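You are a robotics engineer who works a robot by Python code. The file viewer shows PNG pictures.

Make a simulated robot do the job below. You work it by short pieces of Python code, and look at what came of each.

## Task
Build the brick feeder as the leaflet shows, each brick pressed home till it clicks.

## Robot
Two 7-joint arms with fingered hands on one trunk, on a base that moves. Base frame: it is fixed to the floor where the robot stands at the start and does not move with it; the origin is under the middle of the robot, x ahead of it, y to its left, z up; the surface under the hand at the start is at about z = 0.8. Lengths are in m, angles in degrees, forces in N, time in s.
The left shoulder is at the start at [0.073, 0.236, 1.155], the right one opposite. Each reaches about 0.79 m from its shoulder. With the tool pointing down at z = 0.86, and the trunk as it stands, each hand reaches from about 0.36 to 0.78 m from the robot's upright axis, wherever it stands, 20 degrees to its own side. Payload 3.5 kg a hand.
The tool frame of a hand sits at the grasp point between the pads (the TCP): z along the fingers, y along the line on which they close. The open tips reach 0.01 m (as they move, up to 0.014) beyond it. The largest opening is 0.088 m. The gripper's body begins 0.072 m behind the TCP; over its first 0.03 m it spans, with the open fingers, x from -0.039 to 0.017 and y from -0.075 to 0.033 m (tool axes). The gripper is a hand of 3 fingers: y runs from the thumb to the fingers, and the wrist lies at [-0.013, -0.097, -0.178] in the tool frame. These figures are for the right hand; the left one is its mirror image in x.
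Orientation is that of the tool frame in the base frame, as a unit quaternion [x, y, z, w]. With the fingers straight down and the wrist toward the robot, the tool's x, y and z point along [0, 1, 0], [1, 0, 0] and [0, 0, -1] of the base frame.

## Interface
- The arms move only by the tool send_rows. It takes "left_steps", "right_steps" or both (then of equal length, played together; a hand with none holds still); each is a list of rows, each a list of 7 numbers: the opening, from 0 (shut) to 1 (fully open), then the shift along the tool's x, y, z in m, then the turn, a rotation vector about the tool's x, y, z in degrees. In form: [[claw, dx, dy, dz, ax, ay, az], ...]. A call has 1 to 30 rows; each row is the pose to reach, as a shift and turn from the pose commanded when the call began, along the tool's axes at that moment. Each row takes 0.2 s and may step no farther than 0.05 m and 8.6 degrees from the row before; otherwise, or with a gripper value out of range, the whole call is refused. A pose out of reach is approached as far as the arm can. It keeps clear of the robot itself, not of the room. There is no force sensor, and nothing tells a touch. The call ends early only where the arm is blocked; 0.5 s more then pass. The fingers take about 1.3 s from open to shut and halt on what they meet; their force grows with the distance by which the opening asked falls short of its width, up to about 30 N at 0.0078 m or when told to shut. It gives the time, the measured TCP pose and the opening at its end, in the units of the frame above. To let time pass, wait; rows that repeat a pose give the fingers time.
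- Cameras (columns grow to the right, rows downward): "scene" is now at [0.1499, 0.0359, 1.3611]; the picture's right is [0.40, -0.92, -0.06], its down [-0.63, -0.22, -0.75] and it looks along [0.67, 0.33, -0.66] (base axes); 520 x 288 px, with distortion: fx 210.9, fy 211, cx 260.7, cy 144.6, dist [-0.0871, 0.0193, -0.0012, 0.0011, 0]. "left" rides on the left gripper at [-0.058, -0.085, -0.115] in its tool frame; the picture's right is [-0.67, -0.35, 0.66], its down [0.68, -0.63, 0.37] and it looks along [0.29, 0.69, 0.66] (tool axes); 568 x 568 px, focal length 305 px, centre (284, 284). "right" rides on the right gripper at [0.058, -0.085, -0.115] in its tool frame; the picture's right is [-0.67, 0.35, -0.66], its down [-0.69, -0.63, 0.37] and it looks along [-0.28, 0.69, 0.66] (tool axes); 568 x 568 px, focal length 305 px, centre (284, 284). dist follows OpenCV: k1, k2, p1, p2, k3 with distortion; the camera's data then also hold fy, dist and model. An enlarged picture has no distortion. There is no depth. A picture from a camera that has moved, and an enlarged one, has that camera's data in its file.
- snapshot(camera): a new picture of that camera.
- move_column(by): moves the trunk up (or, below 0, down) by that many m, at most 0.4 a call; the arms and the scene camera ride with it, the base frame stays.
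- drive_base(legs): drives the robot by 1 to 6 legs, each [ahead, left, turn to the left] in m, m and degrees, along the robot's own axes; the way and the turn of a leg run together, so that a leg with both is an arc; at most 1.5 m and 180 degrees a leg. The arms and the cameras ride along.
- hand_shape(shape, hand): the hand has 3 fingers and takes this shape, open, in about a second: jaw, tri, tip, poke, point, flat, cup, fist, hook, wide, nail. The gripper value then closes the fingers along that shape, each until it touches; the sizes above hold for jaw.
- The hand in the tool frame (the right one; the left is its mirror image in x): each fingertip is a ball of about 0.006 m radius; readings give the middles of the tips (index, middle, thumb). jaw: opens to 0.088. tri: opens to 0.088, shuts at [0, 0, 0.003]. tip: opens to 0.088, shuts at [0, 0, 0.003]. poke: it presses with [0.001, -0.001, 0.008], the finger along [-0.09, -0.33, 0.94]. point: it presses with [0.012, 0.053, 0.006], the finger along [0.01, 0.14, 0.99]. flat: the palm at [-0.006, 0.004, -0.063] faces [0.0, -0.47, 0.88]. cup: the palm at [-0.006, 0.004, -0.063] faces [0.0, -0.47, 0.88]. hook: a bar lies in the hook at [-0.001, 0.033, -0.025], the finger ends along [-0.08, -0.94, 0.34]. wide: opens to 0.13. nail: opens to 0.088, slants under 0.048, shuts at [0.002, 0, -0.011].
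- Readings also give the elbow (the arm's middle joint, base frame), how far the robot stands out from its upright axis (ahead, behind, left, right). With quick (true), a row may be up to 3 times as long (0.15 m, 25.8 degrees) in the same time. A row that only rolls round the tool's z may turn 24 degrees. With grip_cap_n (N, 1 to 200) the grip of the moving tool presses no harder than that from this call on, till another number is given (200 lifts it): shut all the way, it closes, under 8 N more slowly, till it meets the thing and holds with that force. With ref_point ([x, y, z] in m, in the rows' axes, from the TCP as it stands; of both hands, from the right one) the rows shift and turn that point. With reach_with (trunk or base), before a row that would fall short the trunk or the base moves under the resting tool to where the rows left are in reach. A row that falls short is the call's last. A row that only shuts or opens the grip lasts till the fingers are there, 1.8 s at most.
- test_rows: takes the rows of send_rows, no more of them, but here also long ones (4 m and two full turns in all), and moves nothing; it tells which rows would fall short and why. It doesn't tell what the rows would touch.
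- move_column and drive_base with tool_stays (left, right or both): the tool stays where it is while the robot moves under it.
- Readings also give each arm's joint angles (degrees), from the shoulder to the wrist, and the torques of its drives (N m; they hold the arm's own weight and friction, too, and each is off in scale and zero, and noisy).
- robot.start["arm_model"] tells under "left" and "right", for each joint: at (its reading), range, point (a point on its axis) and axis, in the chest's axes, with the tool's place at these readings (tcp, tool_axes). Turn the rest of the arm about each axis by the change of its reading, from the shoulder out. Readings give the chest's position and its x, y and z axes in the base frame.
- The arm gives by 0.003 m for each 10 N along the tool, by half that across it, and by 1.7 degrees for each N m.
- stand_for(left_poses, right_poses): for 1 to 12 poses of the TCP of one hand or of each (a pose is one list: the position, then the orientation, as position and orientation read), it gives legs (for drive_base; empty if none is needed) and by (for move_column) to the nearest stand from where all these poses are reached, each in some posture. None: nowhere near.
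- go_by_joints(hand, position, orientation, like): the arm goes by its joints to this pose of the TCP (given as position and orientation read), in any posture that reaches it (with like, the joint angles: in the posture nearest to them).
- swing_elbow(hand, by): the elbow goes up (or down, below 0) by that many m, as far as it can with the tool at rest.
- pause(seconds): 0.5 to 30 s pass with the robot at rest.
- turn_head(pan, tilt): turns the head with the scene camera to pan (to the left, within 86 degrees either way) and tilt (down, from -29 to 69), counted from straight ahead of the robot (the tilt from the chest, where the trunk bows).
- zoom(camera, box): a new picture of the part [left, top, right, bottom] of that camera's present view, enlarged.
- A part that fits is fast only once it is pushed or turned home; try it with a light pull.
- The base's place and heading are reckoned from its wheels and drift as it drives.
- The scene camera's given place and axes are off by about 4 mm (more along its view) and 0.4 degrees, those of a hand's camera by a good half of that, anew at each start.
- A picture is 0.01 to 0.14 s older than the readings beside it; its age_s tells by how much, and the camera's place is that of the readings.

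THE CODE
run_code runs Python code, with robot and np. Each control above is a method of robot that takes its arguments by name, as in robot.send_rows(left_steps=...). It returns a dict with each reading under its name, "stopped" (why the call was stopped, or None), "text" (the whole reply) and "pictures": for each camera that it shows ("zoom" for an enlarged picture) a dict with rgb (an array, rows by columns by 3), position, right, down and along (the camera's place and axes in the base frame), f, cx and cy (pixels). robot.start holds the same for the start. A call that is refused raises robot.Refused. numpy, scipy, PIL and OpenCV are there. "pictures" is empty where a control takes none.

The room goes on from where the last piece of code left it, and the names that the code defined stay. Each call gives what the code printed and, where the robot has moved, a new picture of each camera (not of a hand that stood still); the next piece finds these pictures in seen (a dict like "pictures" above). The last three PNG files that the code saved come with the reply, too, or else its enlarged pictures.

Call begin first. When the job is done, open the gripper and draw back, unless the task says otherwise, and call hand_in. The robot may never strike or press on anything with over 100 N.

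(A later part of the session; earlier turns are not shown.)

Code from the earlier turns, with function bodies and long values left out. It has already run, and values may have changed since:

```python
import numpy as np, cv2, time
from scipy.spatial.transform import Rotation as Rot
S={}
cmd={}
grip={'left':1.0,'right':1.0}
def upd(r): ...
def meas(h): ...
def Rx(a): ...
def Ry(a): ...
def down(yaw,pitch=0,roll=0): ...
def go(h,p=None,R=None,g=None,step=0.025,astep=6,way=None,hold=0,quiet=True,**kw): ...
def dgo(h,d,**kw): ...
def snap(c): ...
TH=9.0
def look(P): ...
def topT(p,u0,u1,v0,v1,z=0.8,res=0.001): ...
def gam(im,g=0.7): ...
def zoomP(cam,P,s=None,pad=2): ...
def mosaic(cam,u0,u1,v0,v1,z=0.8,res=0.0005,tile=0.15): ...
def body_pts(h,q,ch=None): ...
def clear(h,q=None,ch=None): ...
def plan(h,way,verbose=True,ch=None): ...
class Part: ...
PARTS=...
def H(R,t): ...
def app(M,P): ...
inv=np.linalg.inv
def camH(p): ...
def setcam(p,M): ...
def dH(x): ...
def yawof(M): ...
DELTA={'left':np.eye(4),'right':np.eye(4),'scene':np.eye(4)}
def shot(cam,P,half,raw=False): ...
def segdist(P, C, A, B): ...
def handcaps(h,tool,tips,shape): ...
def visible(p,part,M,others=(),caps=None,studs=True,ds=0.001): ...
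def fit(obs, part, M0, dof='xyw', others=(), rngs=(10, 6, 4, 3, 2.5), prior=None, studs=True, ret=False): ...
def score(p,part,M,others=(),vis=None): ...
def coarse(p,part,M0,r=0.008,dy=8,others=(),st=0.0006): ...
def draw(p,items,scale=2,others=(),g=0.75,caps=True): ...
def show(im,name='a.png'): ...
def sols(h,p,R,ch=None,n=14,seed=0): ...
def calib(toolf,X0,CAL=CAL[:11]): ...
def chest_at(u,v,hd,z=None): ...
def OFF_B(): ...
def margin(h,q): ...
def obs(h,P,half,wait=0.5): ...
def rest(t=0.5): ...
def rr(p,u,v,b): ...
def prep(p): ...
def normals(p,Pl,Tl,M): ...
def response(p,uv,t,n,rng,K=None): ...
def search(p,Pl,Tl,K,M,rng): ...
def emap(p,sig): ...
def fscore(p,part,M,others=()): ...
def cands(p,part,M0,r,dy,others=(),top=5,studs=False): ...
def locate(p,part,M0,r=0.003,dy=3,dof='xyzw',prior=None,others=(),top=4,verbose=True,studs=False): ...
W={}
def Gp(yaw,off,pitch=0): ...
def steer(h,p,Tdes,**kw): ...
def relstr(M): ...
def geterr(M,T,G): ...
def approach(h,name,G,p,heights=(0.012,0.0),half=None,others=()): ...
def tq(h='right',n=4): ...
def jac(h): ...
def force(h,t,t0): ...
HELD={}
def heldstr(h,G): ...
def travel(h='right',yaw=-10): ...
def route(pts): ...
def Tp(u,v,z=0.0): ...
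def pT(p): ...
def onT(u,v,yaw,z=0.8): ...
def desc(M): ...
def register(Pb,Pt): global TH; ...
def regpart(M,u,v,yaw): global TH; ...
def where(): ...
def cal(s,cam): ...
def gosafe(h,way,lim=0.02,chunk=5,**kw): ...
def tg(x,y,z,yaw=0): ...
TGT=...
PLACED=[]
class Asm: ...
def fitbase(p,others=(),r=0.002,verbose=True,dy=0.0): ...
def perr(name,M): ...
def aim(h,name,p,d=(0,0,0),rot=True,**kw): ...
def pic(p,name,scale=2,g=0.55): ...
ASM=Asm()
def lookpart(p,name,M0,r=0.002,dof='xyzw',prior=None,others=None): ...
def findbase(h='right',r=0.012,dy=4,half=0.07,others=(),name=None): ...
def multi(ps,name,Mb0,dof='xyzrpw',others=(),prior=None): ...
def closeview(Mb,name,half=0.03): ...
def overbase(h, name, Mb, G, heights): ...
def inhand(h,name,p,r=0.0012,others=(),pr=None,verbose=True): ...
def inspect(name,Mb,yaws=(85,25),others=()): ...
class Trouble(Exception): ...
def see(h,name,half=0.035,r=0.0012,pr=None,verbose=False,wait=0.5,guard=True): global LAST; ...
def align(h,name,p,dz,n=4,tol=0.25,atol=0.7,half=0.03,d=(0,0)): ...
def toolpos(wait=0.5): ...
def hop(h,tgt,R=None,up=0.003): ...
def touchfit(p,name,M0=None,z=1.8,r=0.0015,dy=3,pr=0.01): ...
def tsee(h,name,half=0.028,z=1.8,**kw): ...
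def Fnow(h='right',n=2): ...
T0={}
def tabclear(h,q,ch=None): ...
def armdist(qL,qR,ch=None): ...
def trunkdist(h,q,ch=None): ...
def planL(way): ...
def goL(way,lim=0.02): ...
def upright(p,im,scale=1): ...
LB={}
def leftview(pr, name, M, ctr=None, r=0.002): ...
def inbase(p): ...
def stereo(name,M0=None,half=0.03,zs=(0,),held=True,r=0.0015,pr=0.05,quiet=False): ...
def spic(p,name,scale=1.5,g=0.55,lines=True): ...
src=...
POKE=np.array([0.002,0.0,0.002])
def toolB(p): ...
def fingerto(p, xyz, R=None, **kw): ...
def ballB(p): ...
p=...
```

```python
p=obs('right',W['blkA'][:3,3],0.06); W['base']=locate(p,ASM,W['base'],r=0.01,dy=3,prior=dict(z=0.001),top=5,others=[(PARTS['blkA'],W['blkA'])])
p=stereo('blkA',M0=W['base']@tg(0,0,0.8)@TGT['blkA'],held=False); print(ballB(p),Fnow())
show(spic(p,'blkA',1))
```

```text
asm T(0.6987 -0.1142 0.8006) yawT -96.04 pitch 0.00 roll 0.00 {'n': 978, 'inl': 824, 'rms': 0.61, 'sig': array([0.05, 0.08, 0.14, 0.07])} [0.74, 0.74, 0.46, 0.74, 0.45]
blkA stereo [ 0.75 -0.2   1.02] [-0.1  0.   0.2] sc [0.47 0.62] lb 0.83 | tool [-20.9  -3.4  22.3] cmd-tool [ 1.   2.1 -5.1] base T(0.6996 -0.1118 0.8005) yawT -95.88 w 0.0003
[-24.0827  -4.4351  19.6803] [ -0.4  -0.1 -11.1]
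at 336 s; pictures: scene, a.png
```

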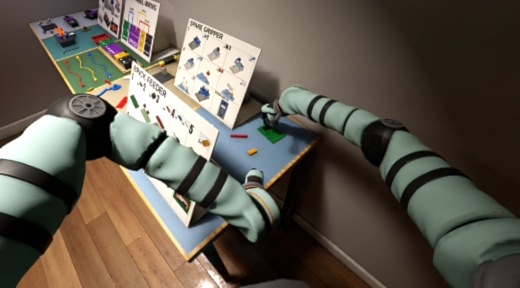

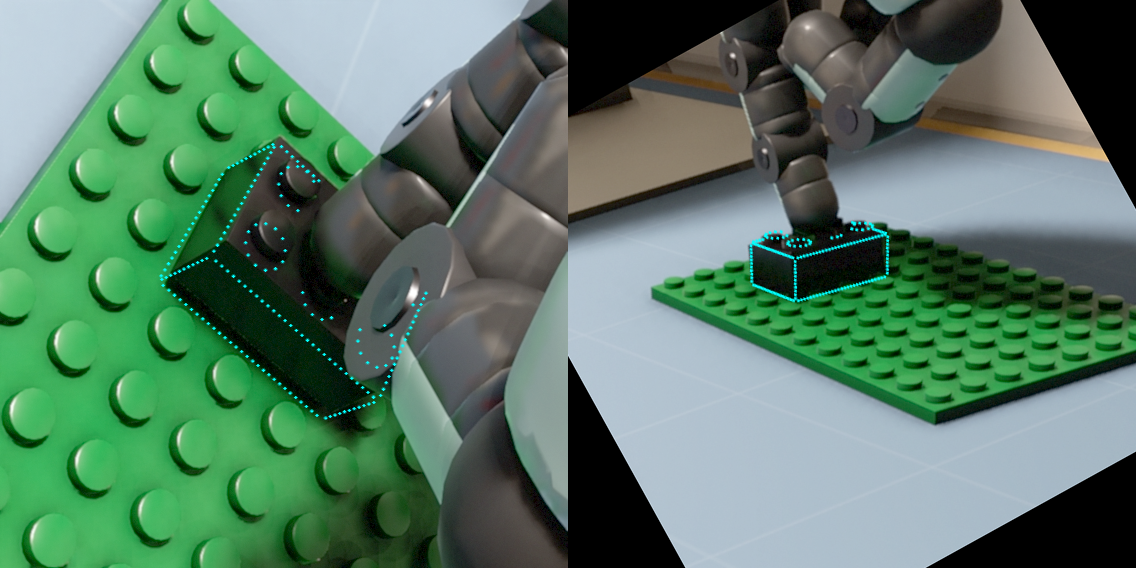

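```python
for i in range(10):
    rest(0.5); print(S['clock'],S['right_fingertips'][0],S['right_position'],np.round(force('right',S['right_joint torques'],T0['right']),1))
p=obs('right',W['blkA'][:3,3],0.06); W['base']=locate(p,ASM,W['base'],r=0.01,dy=3,prior=dict(z=0.001),top=5,others=[(PARTS['blkA'],W['blkA'])])
p=stereo('blkA',M0=W['base']@tg(0,0,0.8)@TGT['blkA'],held=False); print(ballB(p),Fnow())
show(spic(p,'blkA',1))
```

```text
337.0 [0.002, -0.0033, 0.0016] [0.6893, 0.041, 0.8223] [-0.4 -1.6 -9.3]
337.8 [0.0046, -0.0084, -0.0011] [0.69, 0.0405, 0.8199] [-0.2 -2.1 -4.2]
338.4 [0.0046, -0.0084, -0.0011] [0.6901, 0.0404, 0.8198] [-0.1 -0.1 -5.7]
338.9 [0.003, -0.006, -0.0018] [0.6897, 0.0401, 0.8196] [ 0.8  0.8 -5.5]
339.4 [0.0023, -0.008, -0.0026] [0.6897, 0.0402, 0.8197] [ 0.5 -0.4 -4.7]
339.9 [0.0027, -0.0088, -0.0009] [0.6897, 0.0403, 0.8198] [ 0.2 -1.2 -4.3]
340.4 [0.0033, -0.0076, -0.003] [0.6897, 0.0402, 0.8197] [ 0.7 -0.4 -4.6]
340.9 [0.0027, -0.0075, -0.002] [0.6898, 0.0401, 0.8195] [ 0.7  0.  -4.7]
341.4 [0.0032, -0.008, -0.0024] [0.6897, 0.0403, 0.8197] [ 0.6 -0.1 -5.3]
341.9 [0.0032, -0.008, -0.0024] [0.6898, 0.0402, 0.8197] [ 0.5 -0.  -5.1]
asm T(0.6973 -0.1213 0.8010) yawT -95.79 pitch 0.00 roll 0.00 {'n': 882, 'inl': 718, 'rms': 0.62, 'sig': array([0.06, 0.08, 0.15, 0.08])} [0.73, 0.73, 0.73, 0.73, 0.73]
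blkA stereo [-1.02  0.29  0.53] [-0.5 -1.8  0.4] sc [0.69 0.66] lb 0.82 | tool [-32.1  -1.4  18.3] cmd-tool [ 0.4  0.4 -1.7] base T(0.6974 -0.1211 0.8012) yawT -95.75 w 0.0003
[-24.1207  -4.6654  20.554 ] [ 0.4 -0.9 -4.4]
at 344 s; pictures: scene, right, a.png
```

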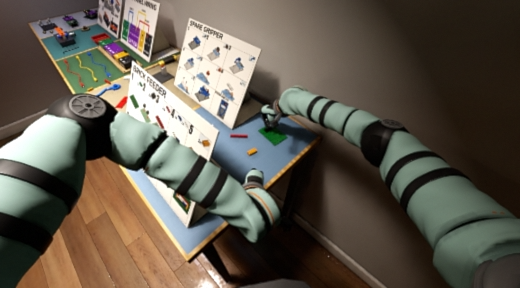

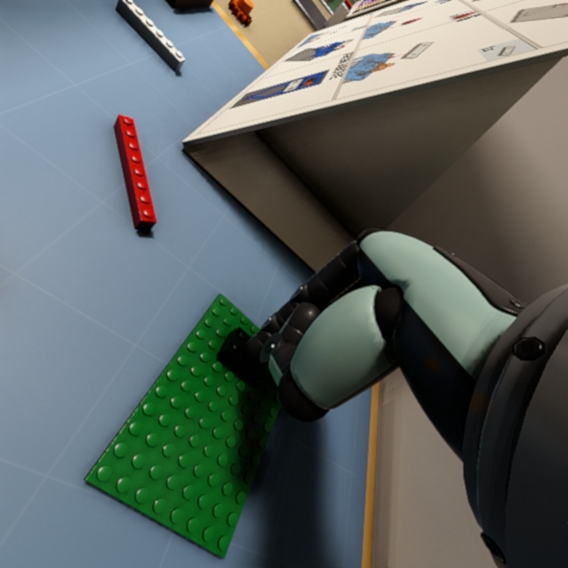

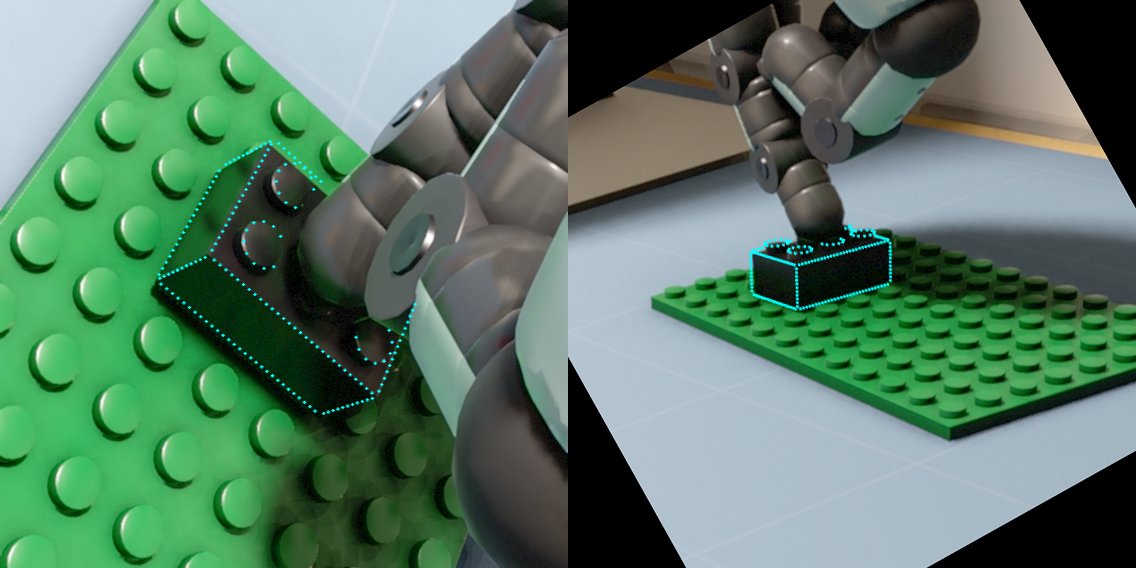

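```python
dgo('right',[0,0,0.02],step=0.01)
upd(robot.hand_shape(shape='tip',hand='right')); go('right',g=0.0,hold=2,grip_cap_n=200); rest(); print(S['right_fingertips'],S['right_grip_width'])
def refind(name,r=0.01):
    p=obs('right',W['base'][:3,3]*0.5+0.5*(W['base']@TGT[name])[:3,3],0.06); W['base']=locate(p,ASM,W['base'],r=r,dy=3,prior=dict(z=0.001),top=5,others=[(PARTS[name],W['base']@TGT[name])])
refind('blkA')
p=stereo('blkA',M0=W['base']@tg(0,0,0.8)@TGT['blkA'],held=False)
show(spic(p,'blkA',1))
```

```text
[[0.0022, -0.0024, 0.001], [-0.0079, -0.0026, -0.0427], [-0.0047, 0.0028, -0.0006]] 0.0002
asm T(0.6957 -0.1213 0.8003) yawT -95.86 pitch 0.00 roll 0.00 {'n': 1120, 'inl': 969, 'rms': 0.61, 'sig': array([0.05, 0.07, 0.13, 0.06])} [0.8, 0.8, 0.46, 0.8, 0.47]
blkA stereo [ 0.76 -0.41  2.15] [ 0.5 -1.6 -0.6] sc [0.58 0.65] lb 0.72 | tool [-31.7  -0.4  35.7] cmd-tool [0.9 1.1 1.7] base T(0.6958 -0.1212 0.8004) yawT -95.82 w 0.0002
at 353 s; pictures: scene, right, a.png
```

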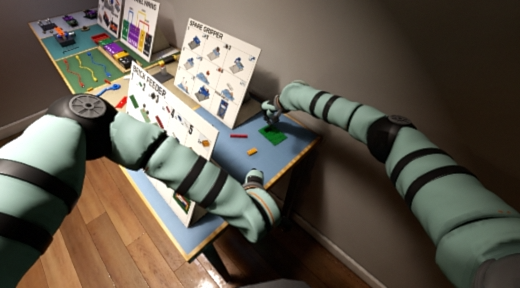

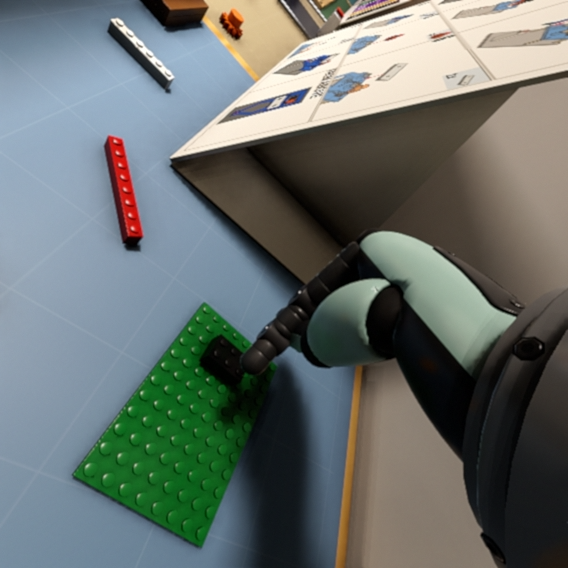

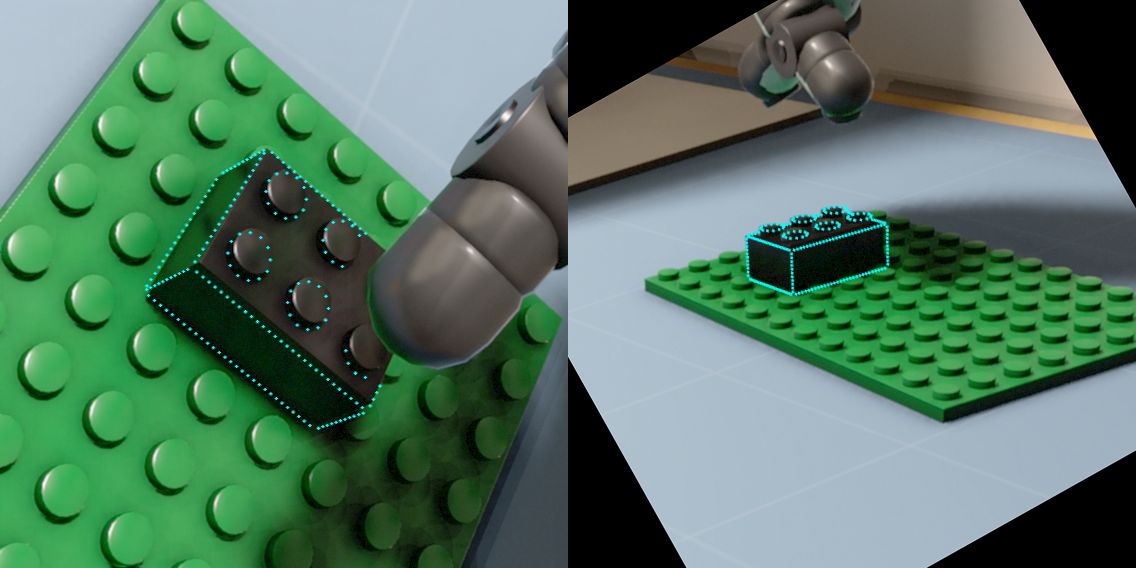

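```python
src=r'''
def leftview(pr,name,M,ctr=None,r=0.003):
    Bl=pr['B'].copy()
    c=app(Bl,TGT[name][:3,3]*[0.6,0.6,1]+[0,0,0.003]) if ctr is None else ctr
    pl=shot('left',c,0.052)
    pl['xcaps']=handcaps('right',pr['tool'],pr['tips'],pr['shape'])
    o=[(PARTS[name],M)] if M is not None else []
    Bl=locate(pl,ASM,Bl,r=r,dy=0,prior=dict(z=0.0015,x=0.002,y=0.002),top=3,others=o,verbose=False,studs=True); pl['B']=Bl; pl['sb']=fscore(pl,ASM,Bl,o); pl['d']=(Bl[:3,3]-pr['B'][:3,3])*1000
    X=Bl@inv(pr['B']); pl['xcaps']=[(app(X,A),app(X,B),r_) for A,B,r_ in pl['xcaps']]; LB['last']=pl
    return pl
'''
open('lib22.py','w').write(src); exec(src)
dW=W['base'][:3,:3]@np.array([1.58,-2.65,2.21])/1000
Rc=camH(snap('left'))[:3,:3]; DELTA['left']=H(np.eye(3),-Rc.T@dW); print(DELTA['left'][:3,3])
go('right',g=0.3,hold=1); upd(robot.hand_shape(shape='jaw',hand='right')); go('right',g=0.0,hold=2,grip_cap_n=10); rest(); print(S['right_fingertips'],S['right_grip_width'])
p=stereo('blkA',M0=W['base']@tg(0,0,0.8)@TGT['blkA'],held=False); print(LB['last']['d'])
show(spic(p,'blkA',1))
```

```text
[ 0.0017 -0.0015  0.003 ]
[[0.0049, 0.018, 0.0026], [-0.0092, 0.0033, 0.0036], [0.0007, -0.0047, 0.0026]] 0.0006
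blkA stereo [-0.46  0.25  0.23] [-0.  -2.   0.2] sc [0.66 0.65] lb 0.84 | tool [-31.6  -0.4  35.9] cmd-tool [0.9 1.1 1.7] base T(0.6958 -0.1211 0.8002) yawT -95.87 w 0.0001
[ 0.5153  1.1232 -0.0314]
at 363 s; pictures: scene, a.png
```

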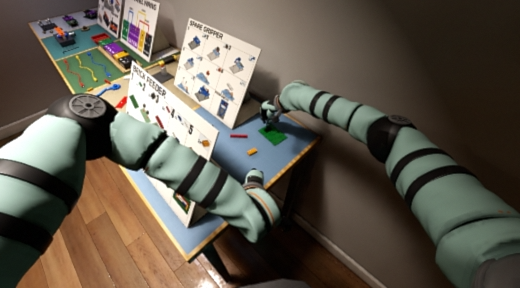

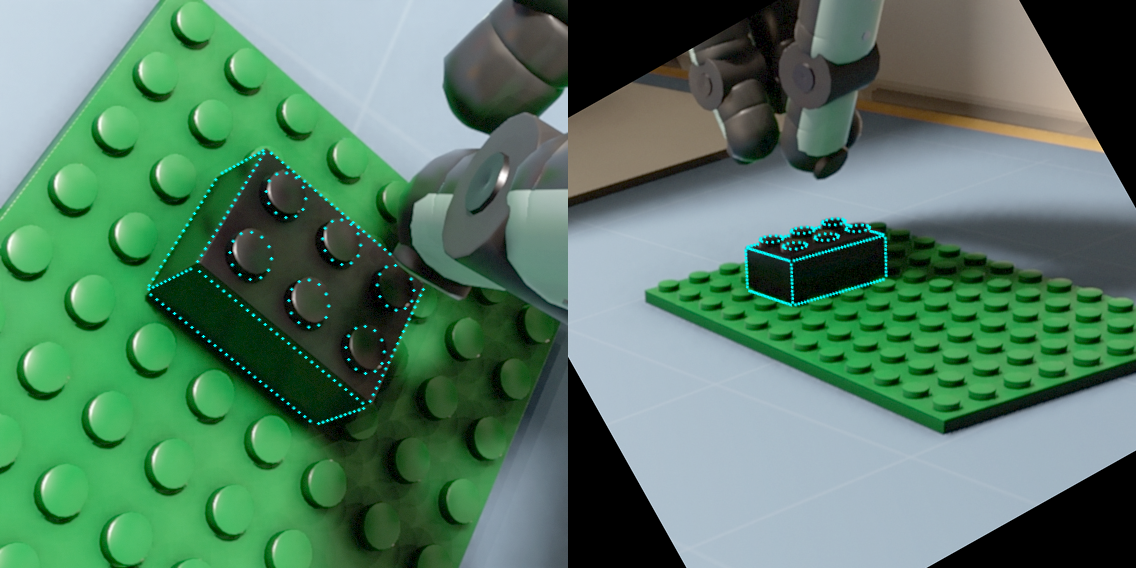

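```python
src=r'''
def stereo(name,M0=None,half=0.03,held=True,r=0.0015,pr=0.08,quiet=False,tilts=((0,0),)):
    h='right'; part=PARTS[name]
    ctr=(W['base']@TGT[name])[:3,3]+[0,0,0.005]
    p=obs(h,ctr,half); M0=p['tool']@HELD[h] if M0 is None else M0
    fitbase(p,[(part,M0)],verbose=False); p['B']=W['base'].copy(); pl=leftview(p,name,M0)
    qs=[inbase(p),inbase(pl)]; Mb0=inv(p['B'])@M0; best=None
    for tx,ty in tilts:
        Mb=H(Rx(tx)@Ry(ty)@Mb0[:3,:3],Mb0[:3,3])
        Mb=locate(qs[0],part,Mb,r=r,dy=2,dof='xyrpw',prior=dict(r=pr,p=pr),verbose=False,top=2,studs=True)
        d=Mb[:3,3]-qs[0]['position']; d/=-d[2]
        cs=[H(Mb[:3,:3],Mb[:3,3]+d*t/1000) for t in np.arange(-2.5,2.6,0.25)]
        ss=np.array([fscore(qs[1],part,c) for c in cs])
        for i in np.argsort(-ss)[:2]:
            Mi,info=fit(qs,part,cs[i],'xyzrpw',[],rngs=(3,2.5,2,2),prior=dict(r=pr,p=pr)); s=[fscore(q,part,Mi) for q in qs]
            if best is None or sum(s)>best[0]: best=(sum(s),Mi,s,info)
    Mb=best[1]; M=p['B']@Mb; p['M']=M; W[name]=M; p['qs']=qs; p['Mb']=Mb; p['sc']=best[2]; e,a=perr(name,M)
    if held: HELD[h]=inv(p['tool'])@M
    if not quiet: print(name,'stereo',np.round(e,2),np.round(a,1),'sc',np.round(best[2],2),'lb %.2f'%pl['sb'],'| tool',np.round(qs[0]['tool'][:3,3]*1000,1),'cmd-tool',np.round((p['cmd'][0]-p['tool'][:3,3])*1000,1),'base',desc(W['base'])[1:16],round(yawof(W['base'])-TH,1),'w',p['w'])
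    return p
'''
open('lib23.py','w').write(src); exec(src)
go('right',g=0.5,hold=1); rest(); print(S['right_fingertips'])
p=stereo('blkA',M0=W['base']@tg(0,0,0.8)@TGT['blkA'],held=False,tilts=((0,0),(0,-5),(0,5)))
show(spic(p,'blkA',1.5))
```

```text
[[0.0049, 0.0279, 0.0039], [-0.0095, 0.0277, 0.0035], [0.0006, -0.0291, 0.0034]]
blkA stereo [0.14 0.11 0.77] [ 0.2 -6.1 -0.3] sc [0.84 0.76] lb 0.84 | tool [-31.7  -0.4  35.9] cmd-tool [0.9 1.1 1.7] base (0.6957 -0.1212 -96.0 w 0.0432
at 365 s; pictures: scene, right, a.png
```

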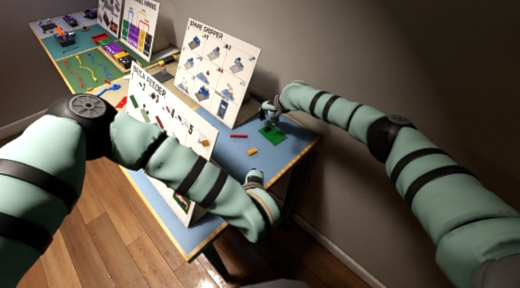

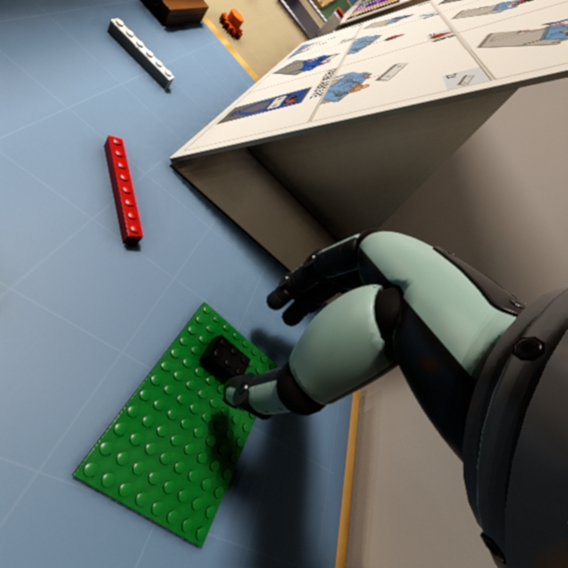

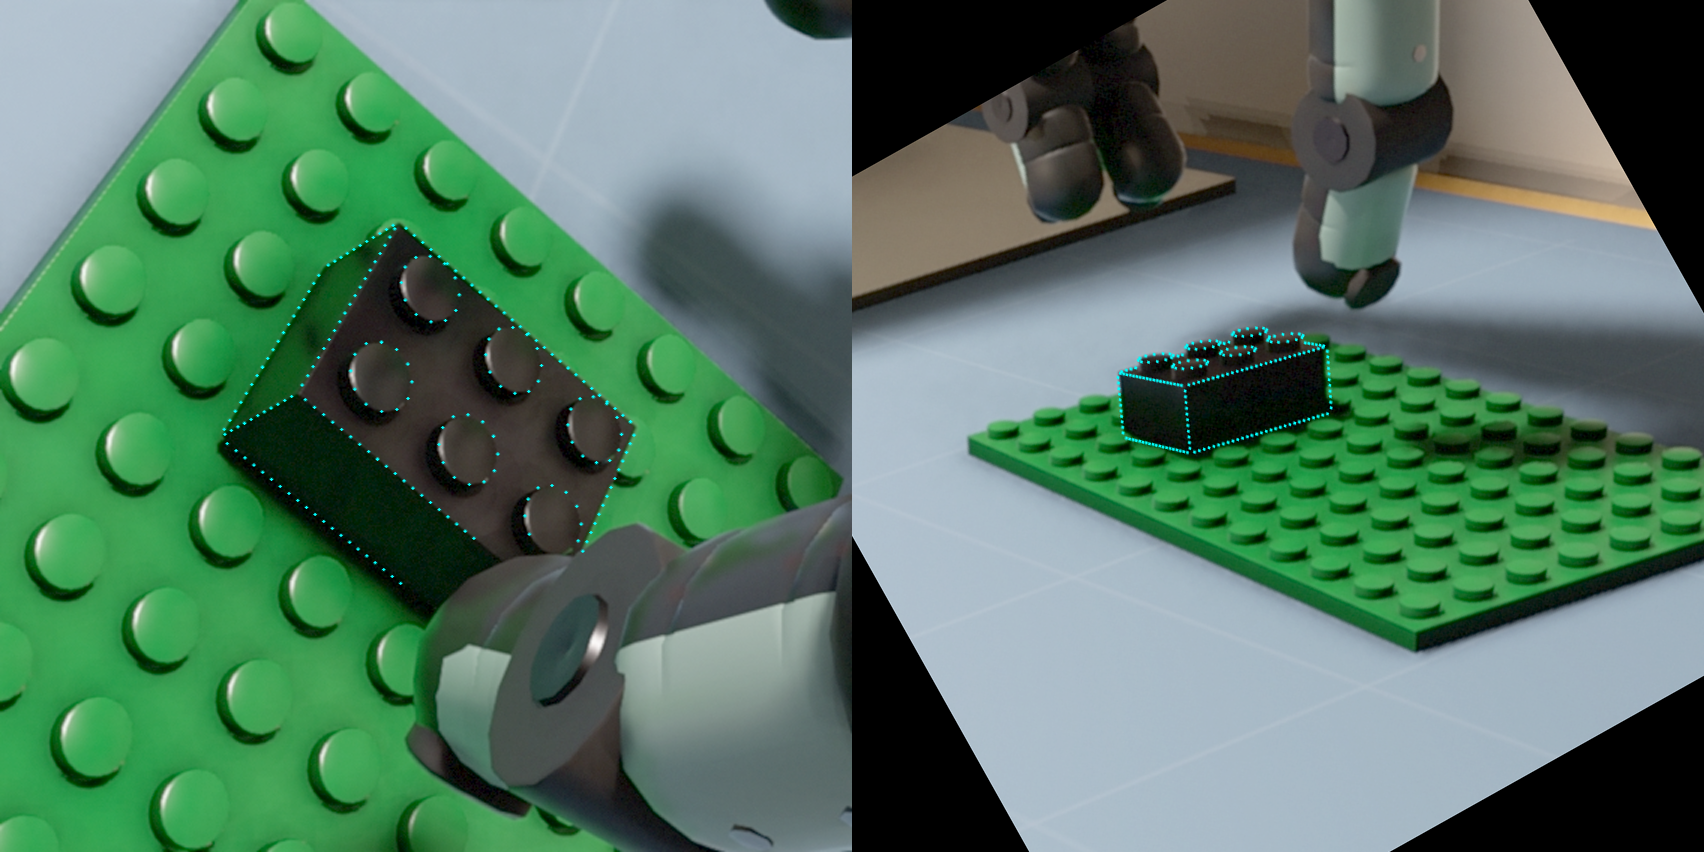

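```python
src=r'''
FD=np.array([-0.09,-0.33,0.94]); FD/=np.linalg.norm(FD)
_ax=np.cross(FD,[0,0,1.]); RP=Rot.from_rotvec(_ax/np.linalg.norm(_ax)*np.arccos(FD[2])).as_matrix()
def pokeR(yaw): return down(yaw)@RP
def shape(s,g=1.0,h='right'):
    upd(robot.hand_shape(shape=s,hand=h)); grip[h]=g
def baseshot(o=(),r=0.002,half=0.05,dy=0):
    p=obs('right',W['base'][:3,3]+[0,0,0.008],half); W['base']=locate(p,ASM,W['base'],r=r,dy=dy,prior=dict(z=0.001),top=3,others=o,verbose=False,studs=True); p['B']=W['base'].copy(); p['sb']=fscore(p,ASM,W['base'],o); return p
def press(name,x,y,ztop,depth,yaw=None,hover=6.0,step=2.0,log=True):
    # ztop: height (mm, baseplate axes) of the surface that the ball meets
    o=[(PARTS[name],W['base']@TGT[name])] if name not in PLACED else []
    R=pokeR(yawof(W['base'])+180 if yaw is None else yaw)
    p=baseshot(o); b=ballB(p)
    if np.hypot(b[0]-x,b[1]-y)>3 and b[2]<ztop+6+hover-1: fingerto(p,(b[0],b[1],ztop+6+hover+1)); p=baseshot(o)
    fingerto(p,(x,y,ztop+6+hover),R,step=0.015); p=baseshot(o)
    b=app(toolB(p),POKE)*1000; t0=np.array(S['right_joint torques']); Bx=p['B'][:3,:3]
    c=cmd['right'][0]+Bx@(np.array([x,y,ztop+6+3.0])-b)/1000
    way=[(c,None),(c,None)]+[(c-[0,0,d/1000],None) for d in np.linspace(0,3+depth,int(np.ceil((3+depth)/step))+1)[1:]]
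    ok=go('right',way=way+[way[-1]])
    F=force('right',S['right_joint torques'],t0); tip=np.array(S['right_fingertips'][0])
    if log: print('press',(x,y),'depth',depth,'F',np.round(F,1),'tip',np.round(tip*1000,1),'sb %.2f'%p['sb'])
    go('right',way=[(c-[0,0,(3+depth)/2000],None),(c,None),(c+[0,0,(hover-3)/1000],None)])
    return F
'''
open('lib24.py','w').write(src); exec(src)
print(pokeR(0)@FD)
shape('poke'); rest()
R=pokeR(yawof(W['base'])+180); c=app(W['base'],[-0.021,-0.004,0.04])
gosafe('right',[(c,R)])
press('blkA',-21,-4,15.5,6.0)
dgo('right',[0,0,0.012]); refind('blkA')
p=stereo('blkA',M0=W['base']@tg(0,0,0.3)@TGT['blkA'],held=False,tilts=((0,0),(0,-5),(0,5)))
show(spic(p,'blkA',1.5))
```

```text
[ 0.  0. -1.]
plan q [ 61.  42. -64.  63.  83. -21.   5.] err 0.0 {'SG': (0.058, 'palm'), 'wall': (0.05, 'wrist')}
arrived q [61.7, 42.9, -64.3, 63.9, 82.2, -20.9, 6.8] {'SG': (0.077, 'palm'), 'wall': (0.051, 'wrist')}
press (-21, -4) depth 6.0 F [-0.3  2.3 -7.4] tip [1.8 0.9 3.4] sb 0.76
asm T(0.6973 -0.1221 0.7999) yawT -95.77 pitch 0.00 roll 0.00 {'n': 1249, 'inl': 1115, 'rms': 0.56, 'sig': array([0.04, 0.07, 0.1 , 0.05])} [0.8, 0.8, 0.8, 0.76, 0.52]
blkA stereo [0.05 0.11 0.77] [ 0.1 -5.6 -0.2] sc [0.79 0.78] lb 0.85 | tool [-19.   -3.   41.9] cmd-tool [-0.3  1.5  2. ] base (0.6973 -0.1221 -95.8 w 0.0003
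at 374 s; pictures: scene, right, a.png
```

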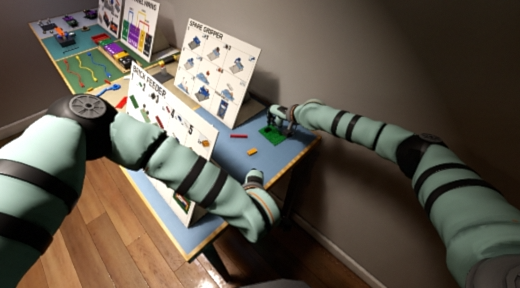

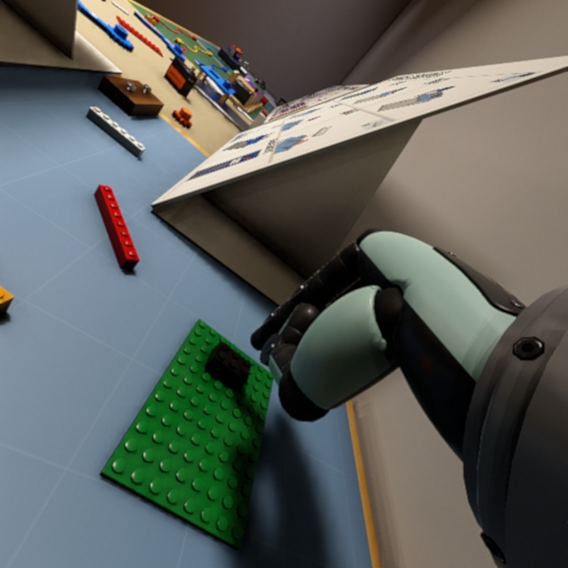

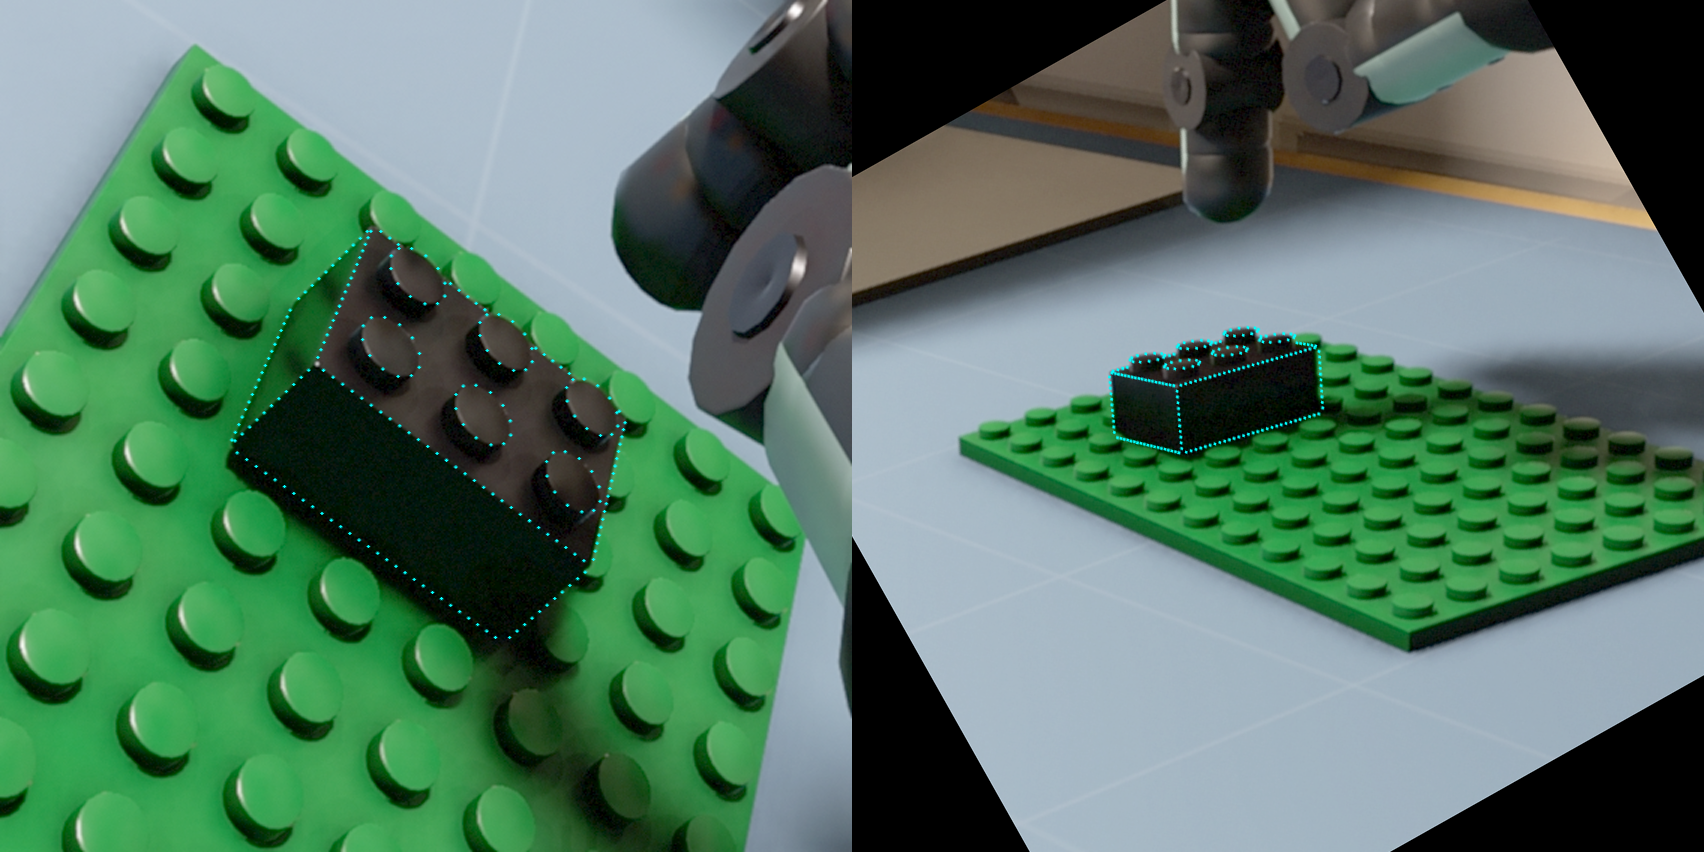

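```python
press('blkA',-21,-4,15.5,10.5)
dgo('right',[0,0,0.012]); refind('blkA')
p=stereo('blkA',M0=W['base']@tg(0,0,0.3)@TGT['blkA'],held=False,tilts=((0,0),(0,-5),(0,5)))
show(spic(p,'blkA',1))
```

```text
right at [0.6889 0.0281 0.8212] err mm [-0.8 -0.7  6.6] deg [ 0.53  0.05 -0.15] w 0.0003 elbow [0.7166, -0.3918, 1.0525]
press (-21, -4) depth 10.5 F [ -0.9   2.5 -15. ] tip [ 1.1 -0.3  2.8] sb 0.77
asm T(0.6970 -0.1221 0.8000) yawT -95.75 pitch 0.00 roll 0.00 {'n': 1265, 'inl': 1126, 'rms': 0.57, 'sig': array([0.03, 0.07, 0.09, 0.05])} [0.81, 0.81, 0.76, 0.56, 0.81]
blkA stereo [0.01 0.14 0.68] [ 0.1 -5.3 -0.2] sc [0.78 0.79] lb 0.85 | tool [-20.   -1.7  41.8] cmd-tool [-0.7  1.5  1.3] base (0.6970 -0.1220 -95.8 w 0.0003
at 381 s; pictures: scene, a.png
```

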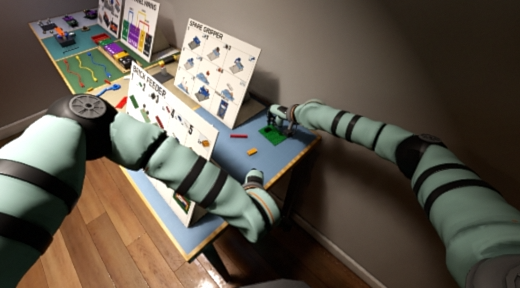

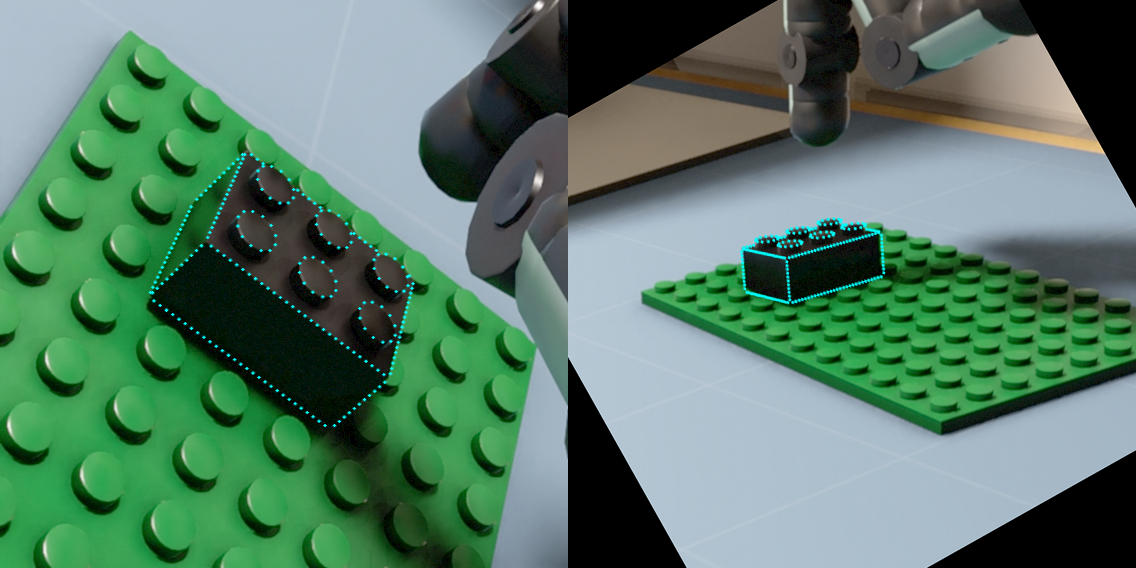

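```python
press('blkA',-20.5,-4,15.5,15)
dgo('right',[0,0,0.012]); refind('blkA')
p=stereo('blkA',M0=W['base']@tg(0,0,0.3)@TGT['blkA'],held=False,tilts=((0,0),(0,-5),(0,5)))
show(spic(p,'blkA',1))
```

```text
right at [0.6902 0.028  0.8213] err mm [-0.4 -0.5 12. ] deg [ 0.52  0.21 -0.23] w 0.0003 elbow [0.7143, -0.3932, 1.0492]
press (-20.5, -4) depth 15 F [ -0.9   2.3 -24.6] tip [1.9 1.4 2.4] sb 0.74
asm T(0.6976 -0.1222 0.7999) yawT -95.90 pitch 0.00 roll 0.00 {'n': 1252, 'inl': 924, 'rms': 0.6, 'sig': array([0.04, 0.12, 0.13, 0.06])} [0.81, 0.82, 0.81, 0.77, 0.56]
blkA stereo [-0.02  0.15  0.67] [-0.  -4.7 -0.2] sc [0.79 0.77] lb 0.85 | tool [-20.6  -1.2  40.6] cmd-tool [-0.8  0.2  2. ] base (0.6975 -0.1217 -96.0 w 0.0003
at 388 s; pictures: scene, a.png
```

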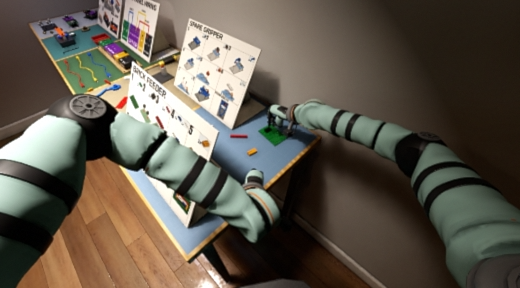

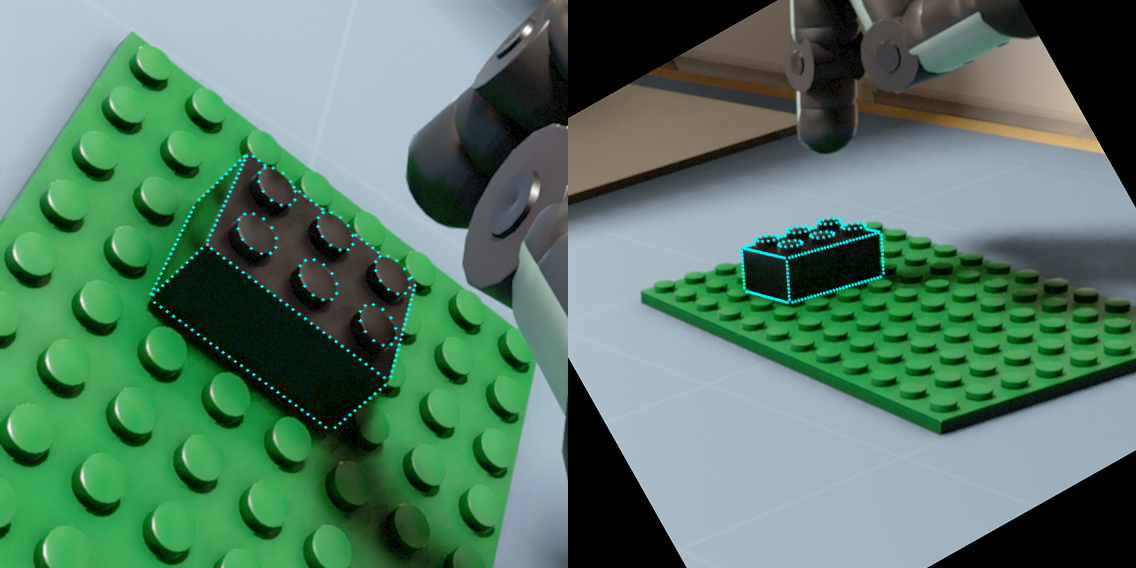

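```python
src=r'''
def pressdown(name,x,y,ztop,depth,yaw=None,hover=6.0,step=2.0):
    o=[(PARTS[name],W['base']@TGT[name])] if name not in PLACED else []
    R=pokeR(yawof(W['base'])+180 if yaw is None else yaw)
    p=baseshot(o); b=ballB(p)
    if np.hypot(b[0]-x,b[1]-y)>3 and b[2]<ztop+6+hover-1: fingerto(p,(b[0],b[1],ztop+6+hover+1)); p=baseshot(o)
    fingerto(p,(x,y,ztop+6+hover),R,step=0.015); p=baseshot(o)
    b=app(toolB(p),POKE)*1000; T0['right']=np.array(S['right_joint torques']); Bx=p['B'][:3,:3]
    c=cmd['right'][0]+Bx@(np.array([x,y,ztop+6+3.0])-b)/1000
    way=[(c,None),(c,None)]+[(c-[0,0,d/1000],None) for d in np.linspace(0,3+depth,int(np.ceil((3+depth)/step))+1)[1:]]
    go('right',way=way+[way[-1]]); return c
'''
open('lib25.py','w').write(src); exec(src)
c=pressdown('blkA',-19.5,-4,15.5,15)
ims=[]
for i in range(3):
    p=stereo('blkA',M0=W['blkA'],held=False,tilts=((0,0),(0,4))); print('  ball',np.round(ballB(p),1),Fnow())
show(spic(p,'blkA',1.5,lines=False))
```

```text
right at [0.6887 0.0239 0.8191] err mm [-1.9 -2.  10.3] deg [0.53 0.13 0.12] w 0.0003 elbow [0.7155, -0.3903, 1.0528]
blkA stereo [ 0.95 -0.13  0.62] [ 0.5 -1.7 -0.6] sc [0.6  0.77] lb 0.83 | tool [-17.9  -2.3  18.8] cmd-tool [  0.7   1.4 -10. ] base (0.6967 -0.1227 -95.8 w 0.0003
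  ball [-18.8  -5.1  16.7] [ -0.8   1.4 -21.6]
blkA stereo [ 0.88 -0.12  0.62] [ 0.4 -0.3 -0.5] sc [0.61 0.76] lb 0.84 | tool [-17.7  -2.3  19. ] cmd-tool [ 0.7  1.4 -9.9] base (0.6968 -0.1224 -95.8 w 0.0003
  ball [-18.6  -5.1  16.9] [ -0.9   1.5 -21.2]
blkA stereo [ 0.93 -0.15  0.67] [ 0.4 -0.3 -0.4] sc [0.6  0.74] lb 0.83 | tool [-17.7  -2.3  19. ] cmd-tool [  0.7   1.3 -10. ] base (0.6968 -0.1223 -95.8 w 0.0003
  ball [-18.6  -5.1  16.9] [ -0.    0.9 -21.7]
at 397 s; pictures: scene, right, a.png
```

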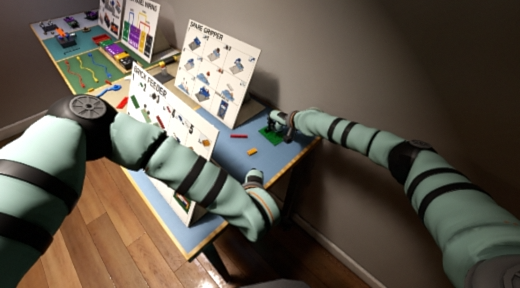

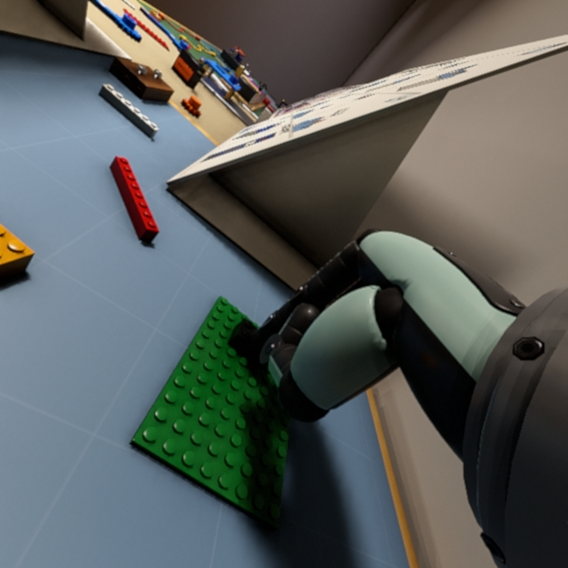

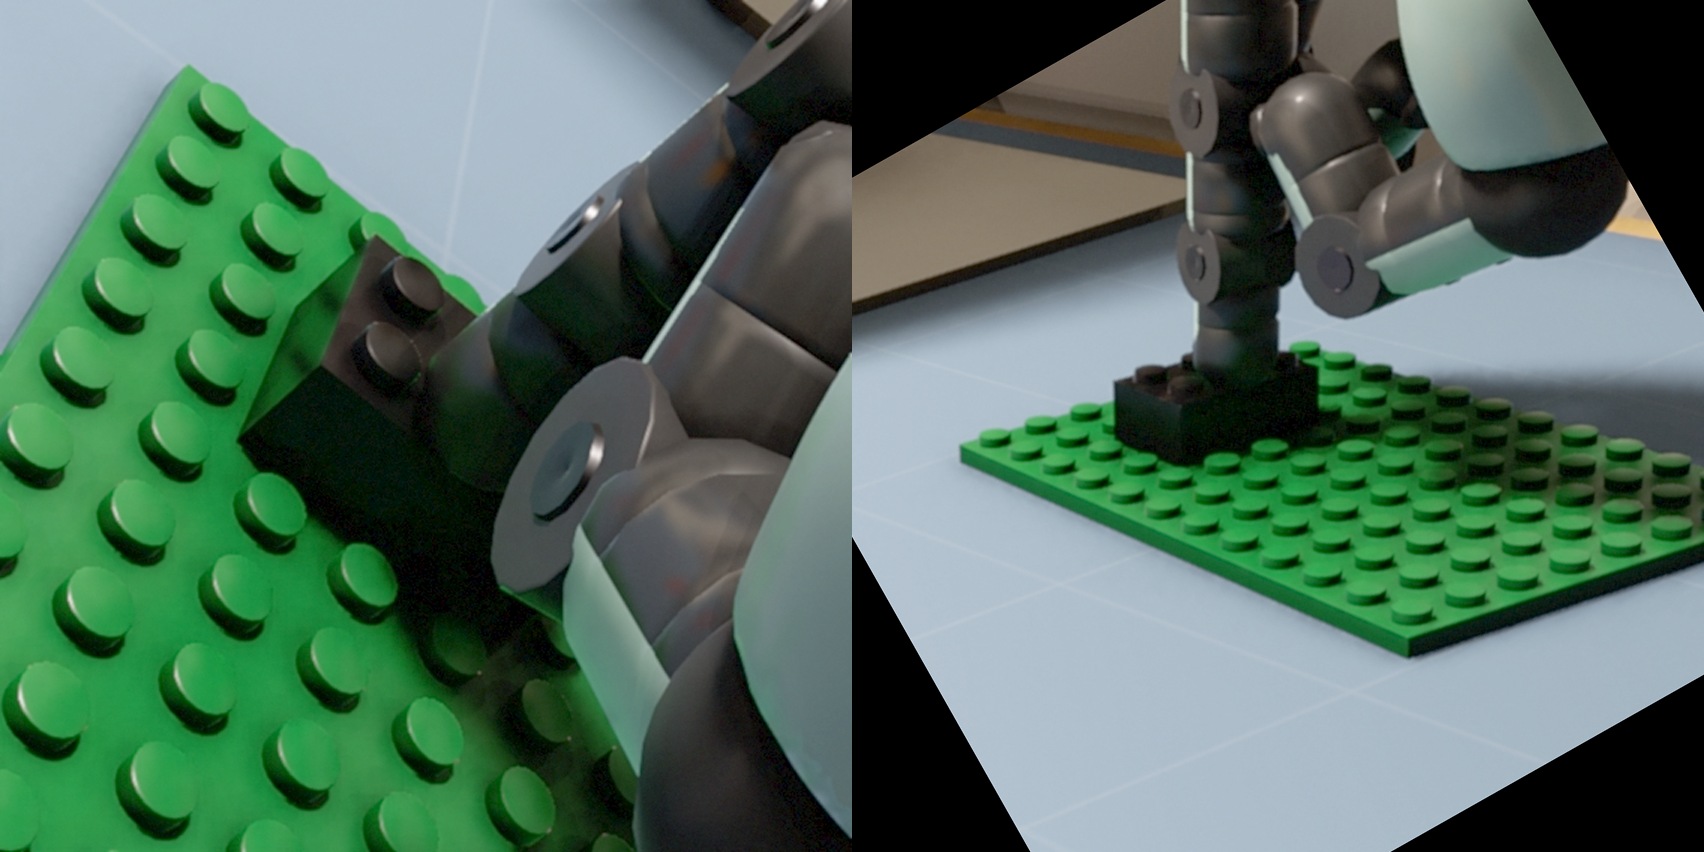

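```python
go('right',c,step=0.006); dgo('right',[0,0,0.015]); refind('blkA')
p=stereo('blkA',M0=W['base']@tg(0,0,0.3)@TGT['blkA'],held=False,tilts=((0,0),(0,-5),(0,5)))
show(spic(p,'blkA',1.5))
```

```text
right at [0.6877 0.0248 0.8267] err mm [-2.9 -1.1 -0.1] deg [-0.05 -0.03  0.24] w 0.0003 elbow [0.7209, -0.3965, 1.0584]
asm T(0.6979 -0.1219 0.8001) yawT -95.79 pitch 0.00 roll 0.00 {'n': 1299, 'inl': 1159, 'rms': 0.57, 'sig': array([0.04, 0.07, 0.09, 0.05])} [0.79, 0.74, 0.79, 0.53, 0.79]
blkA stereo [-0.28  0.13 -0.1 ] [ 0.1  0.4 -0.2] sc [0.81 0.75] lb 0.85 | tool [-17.8  -3.2  40.3] cmd-tool [0.6 0.5 1.4] base (0.6979 -0.1217 -95.8 w 0.0003
at 400 s; pictures: scene, right, a.png
```

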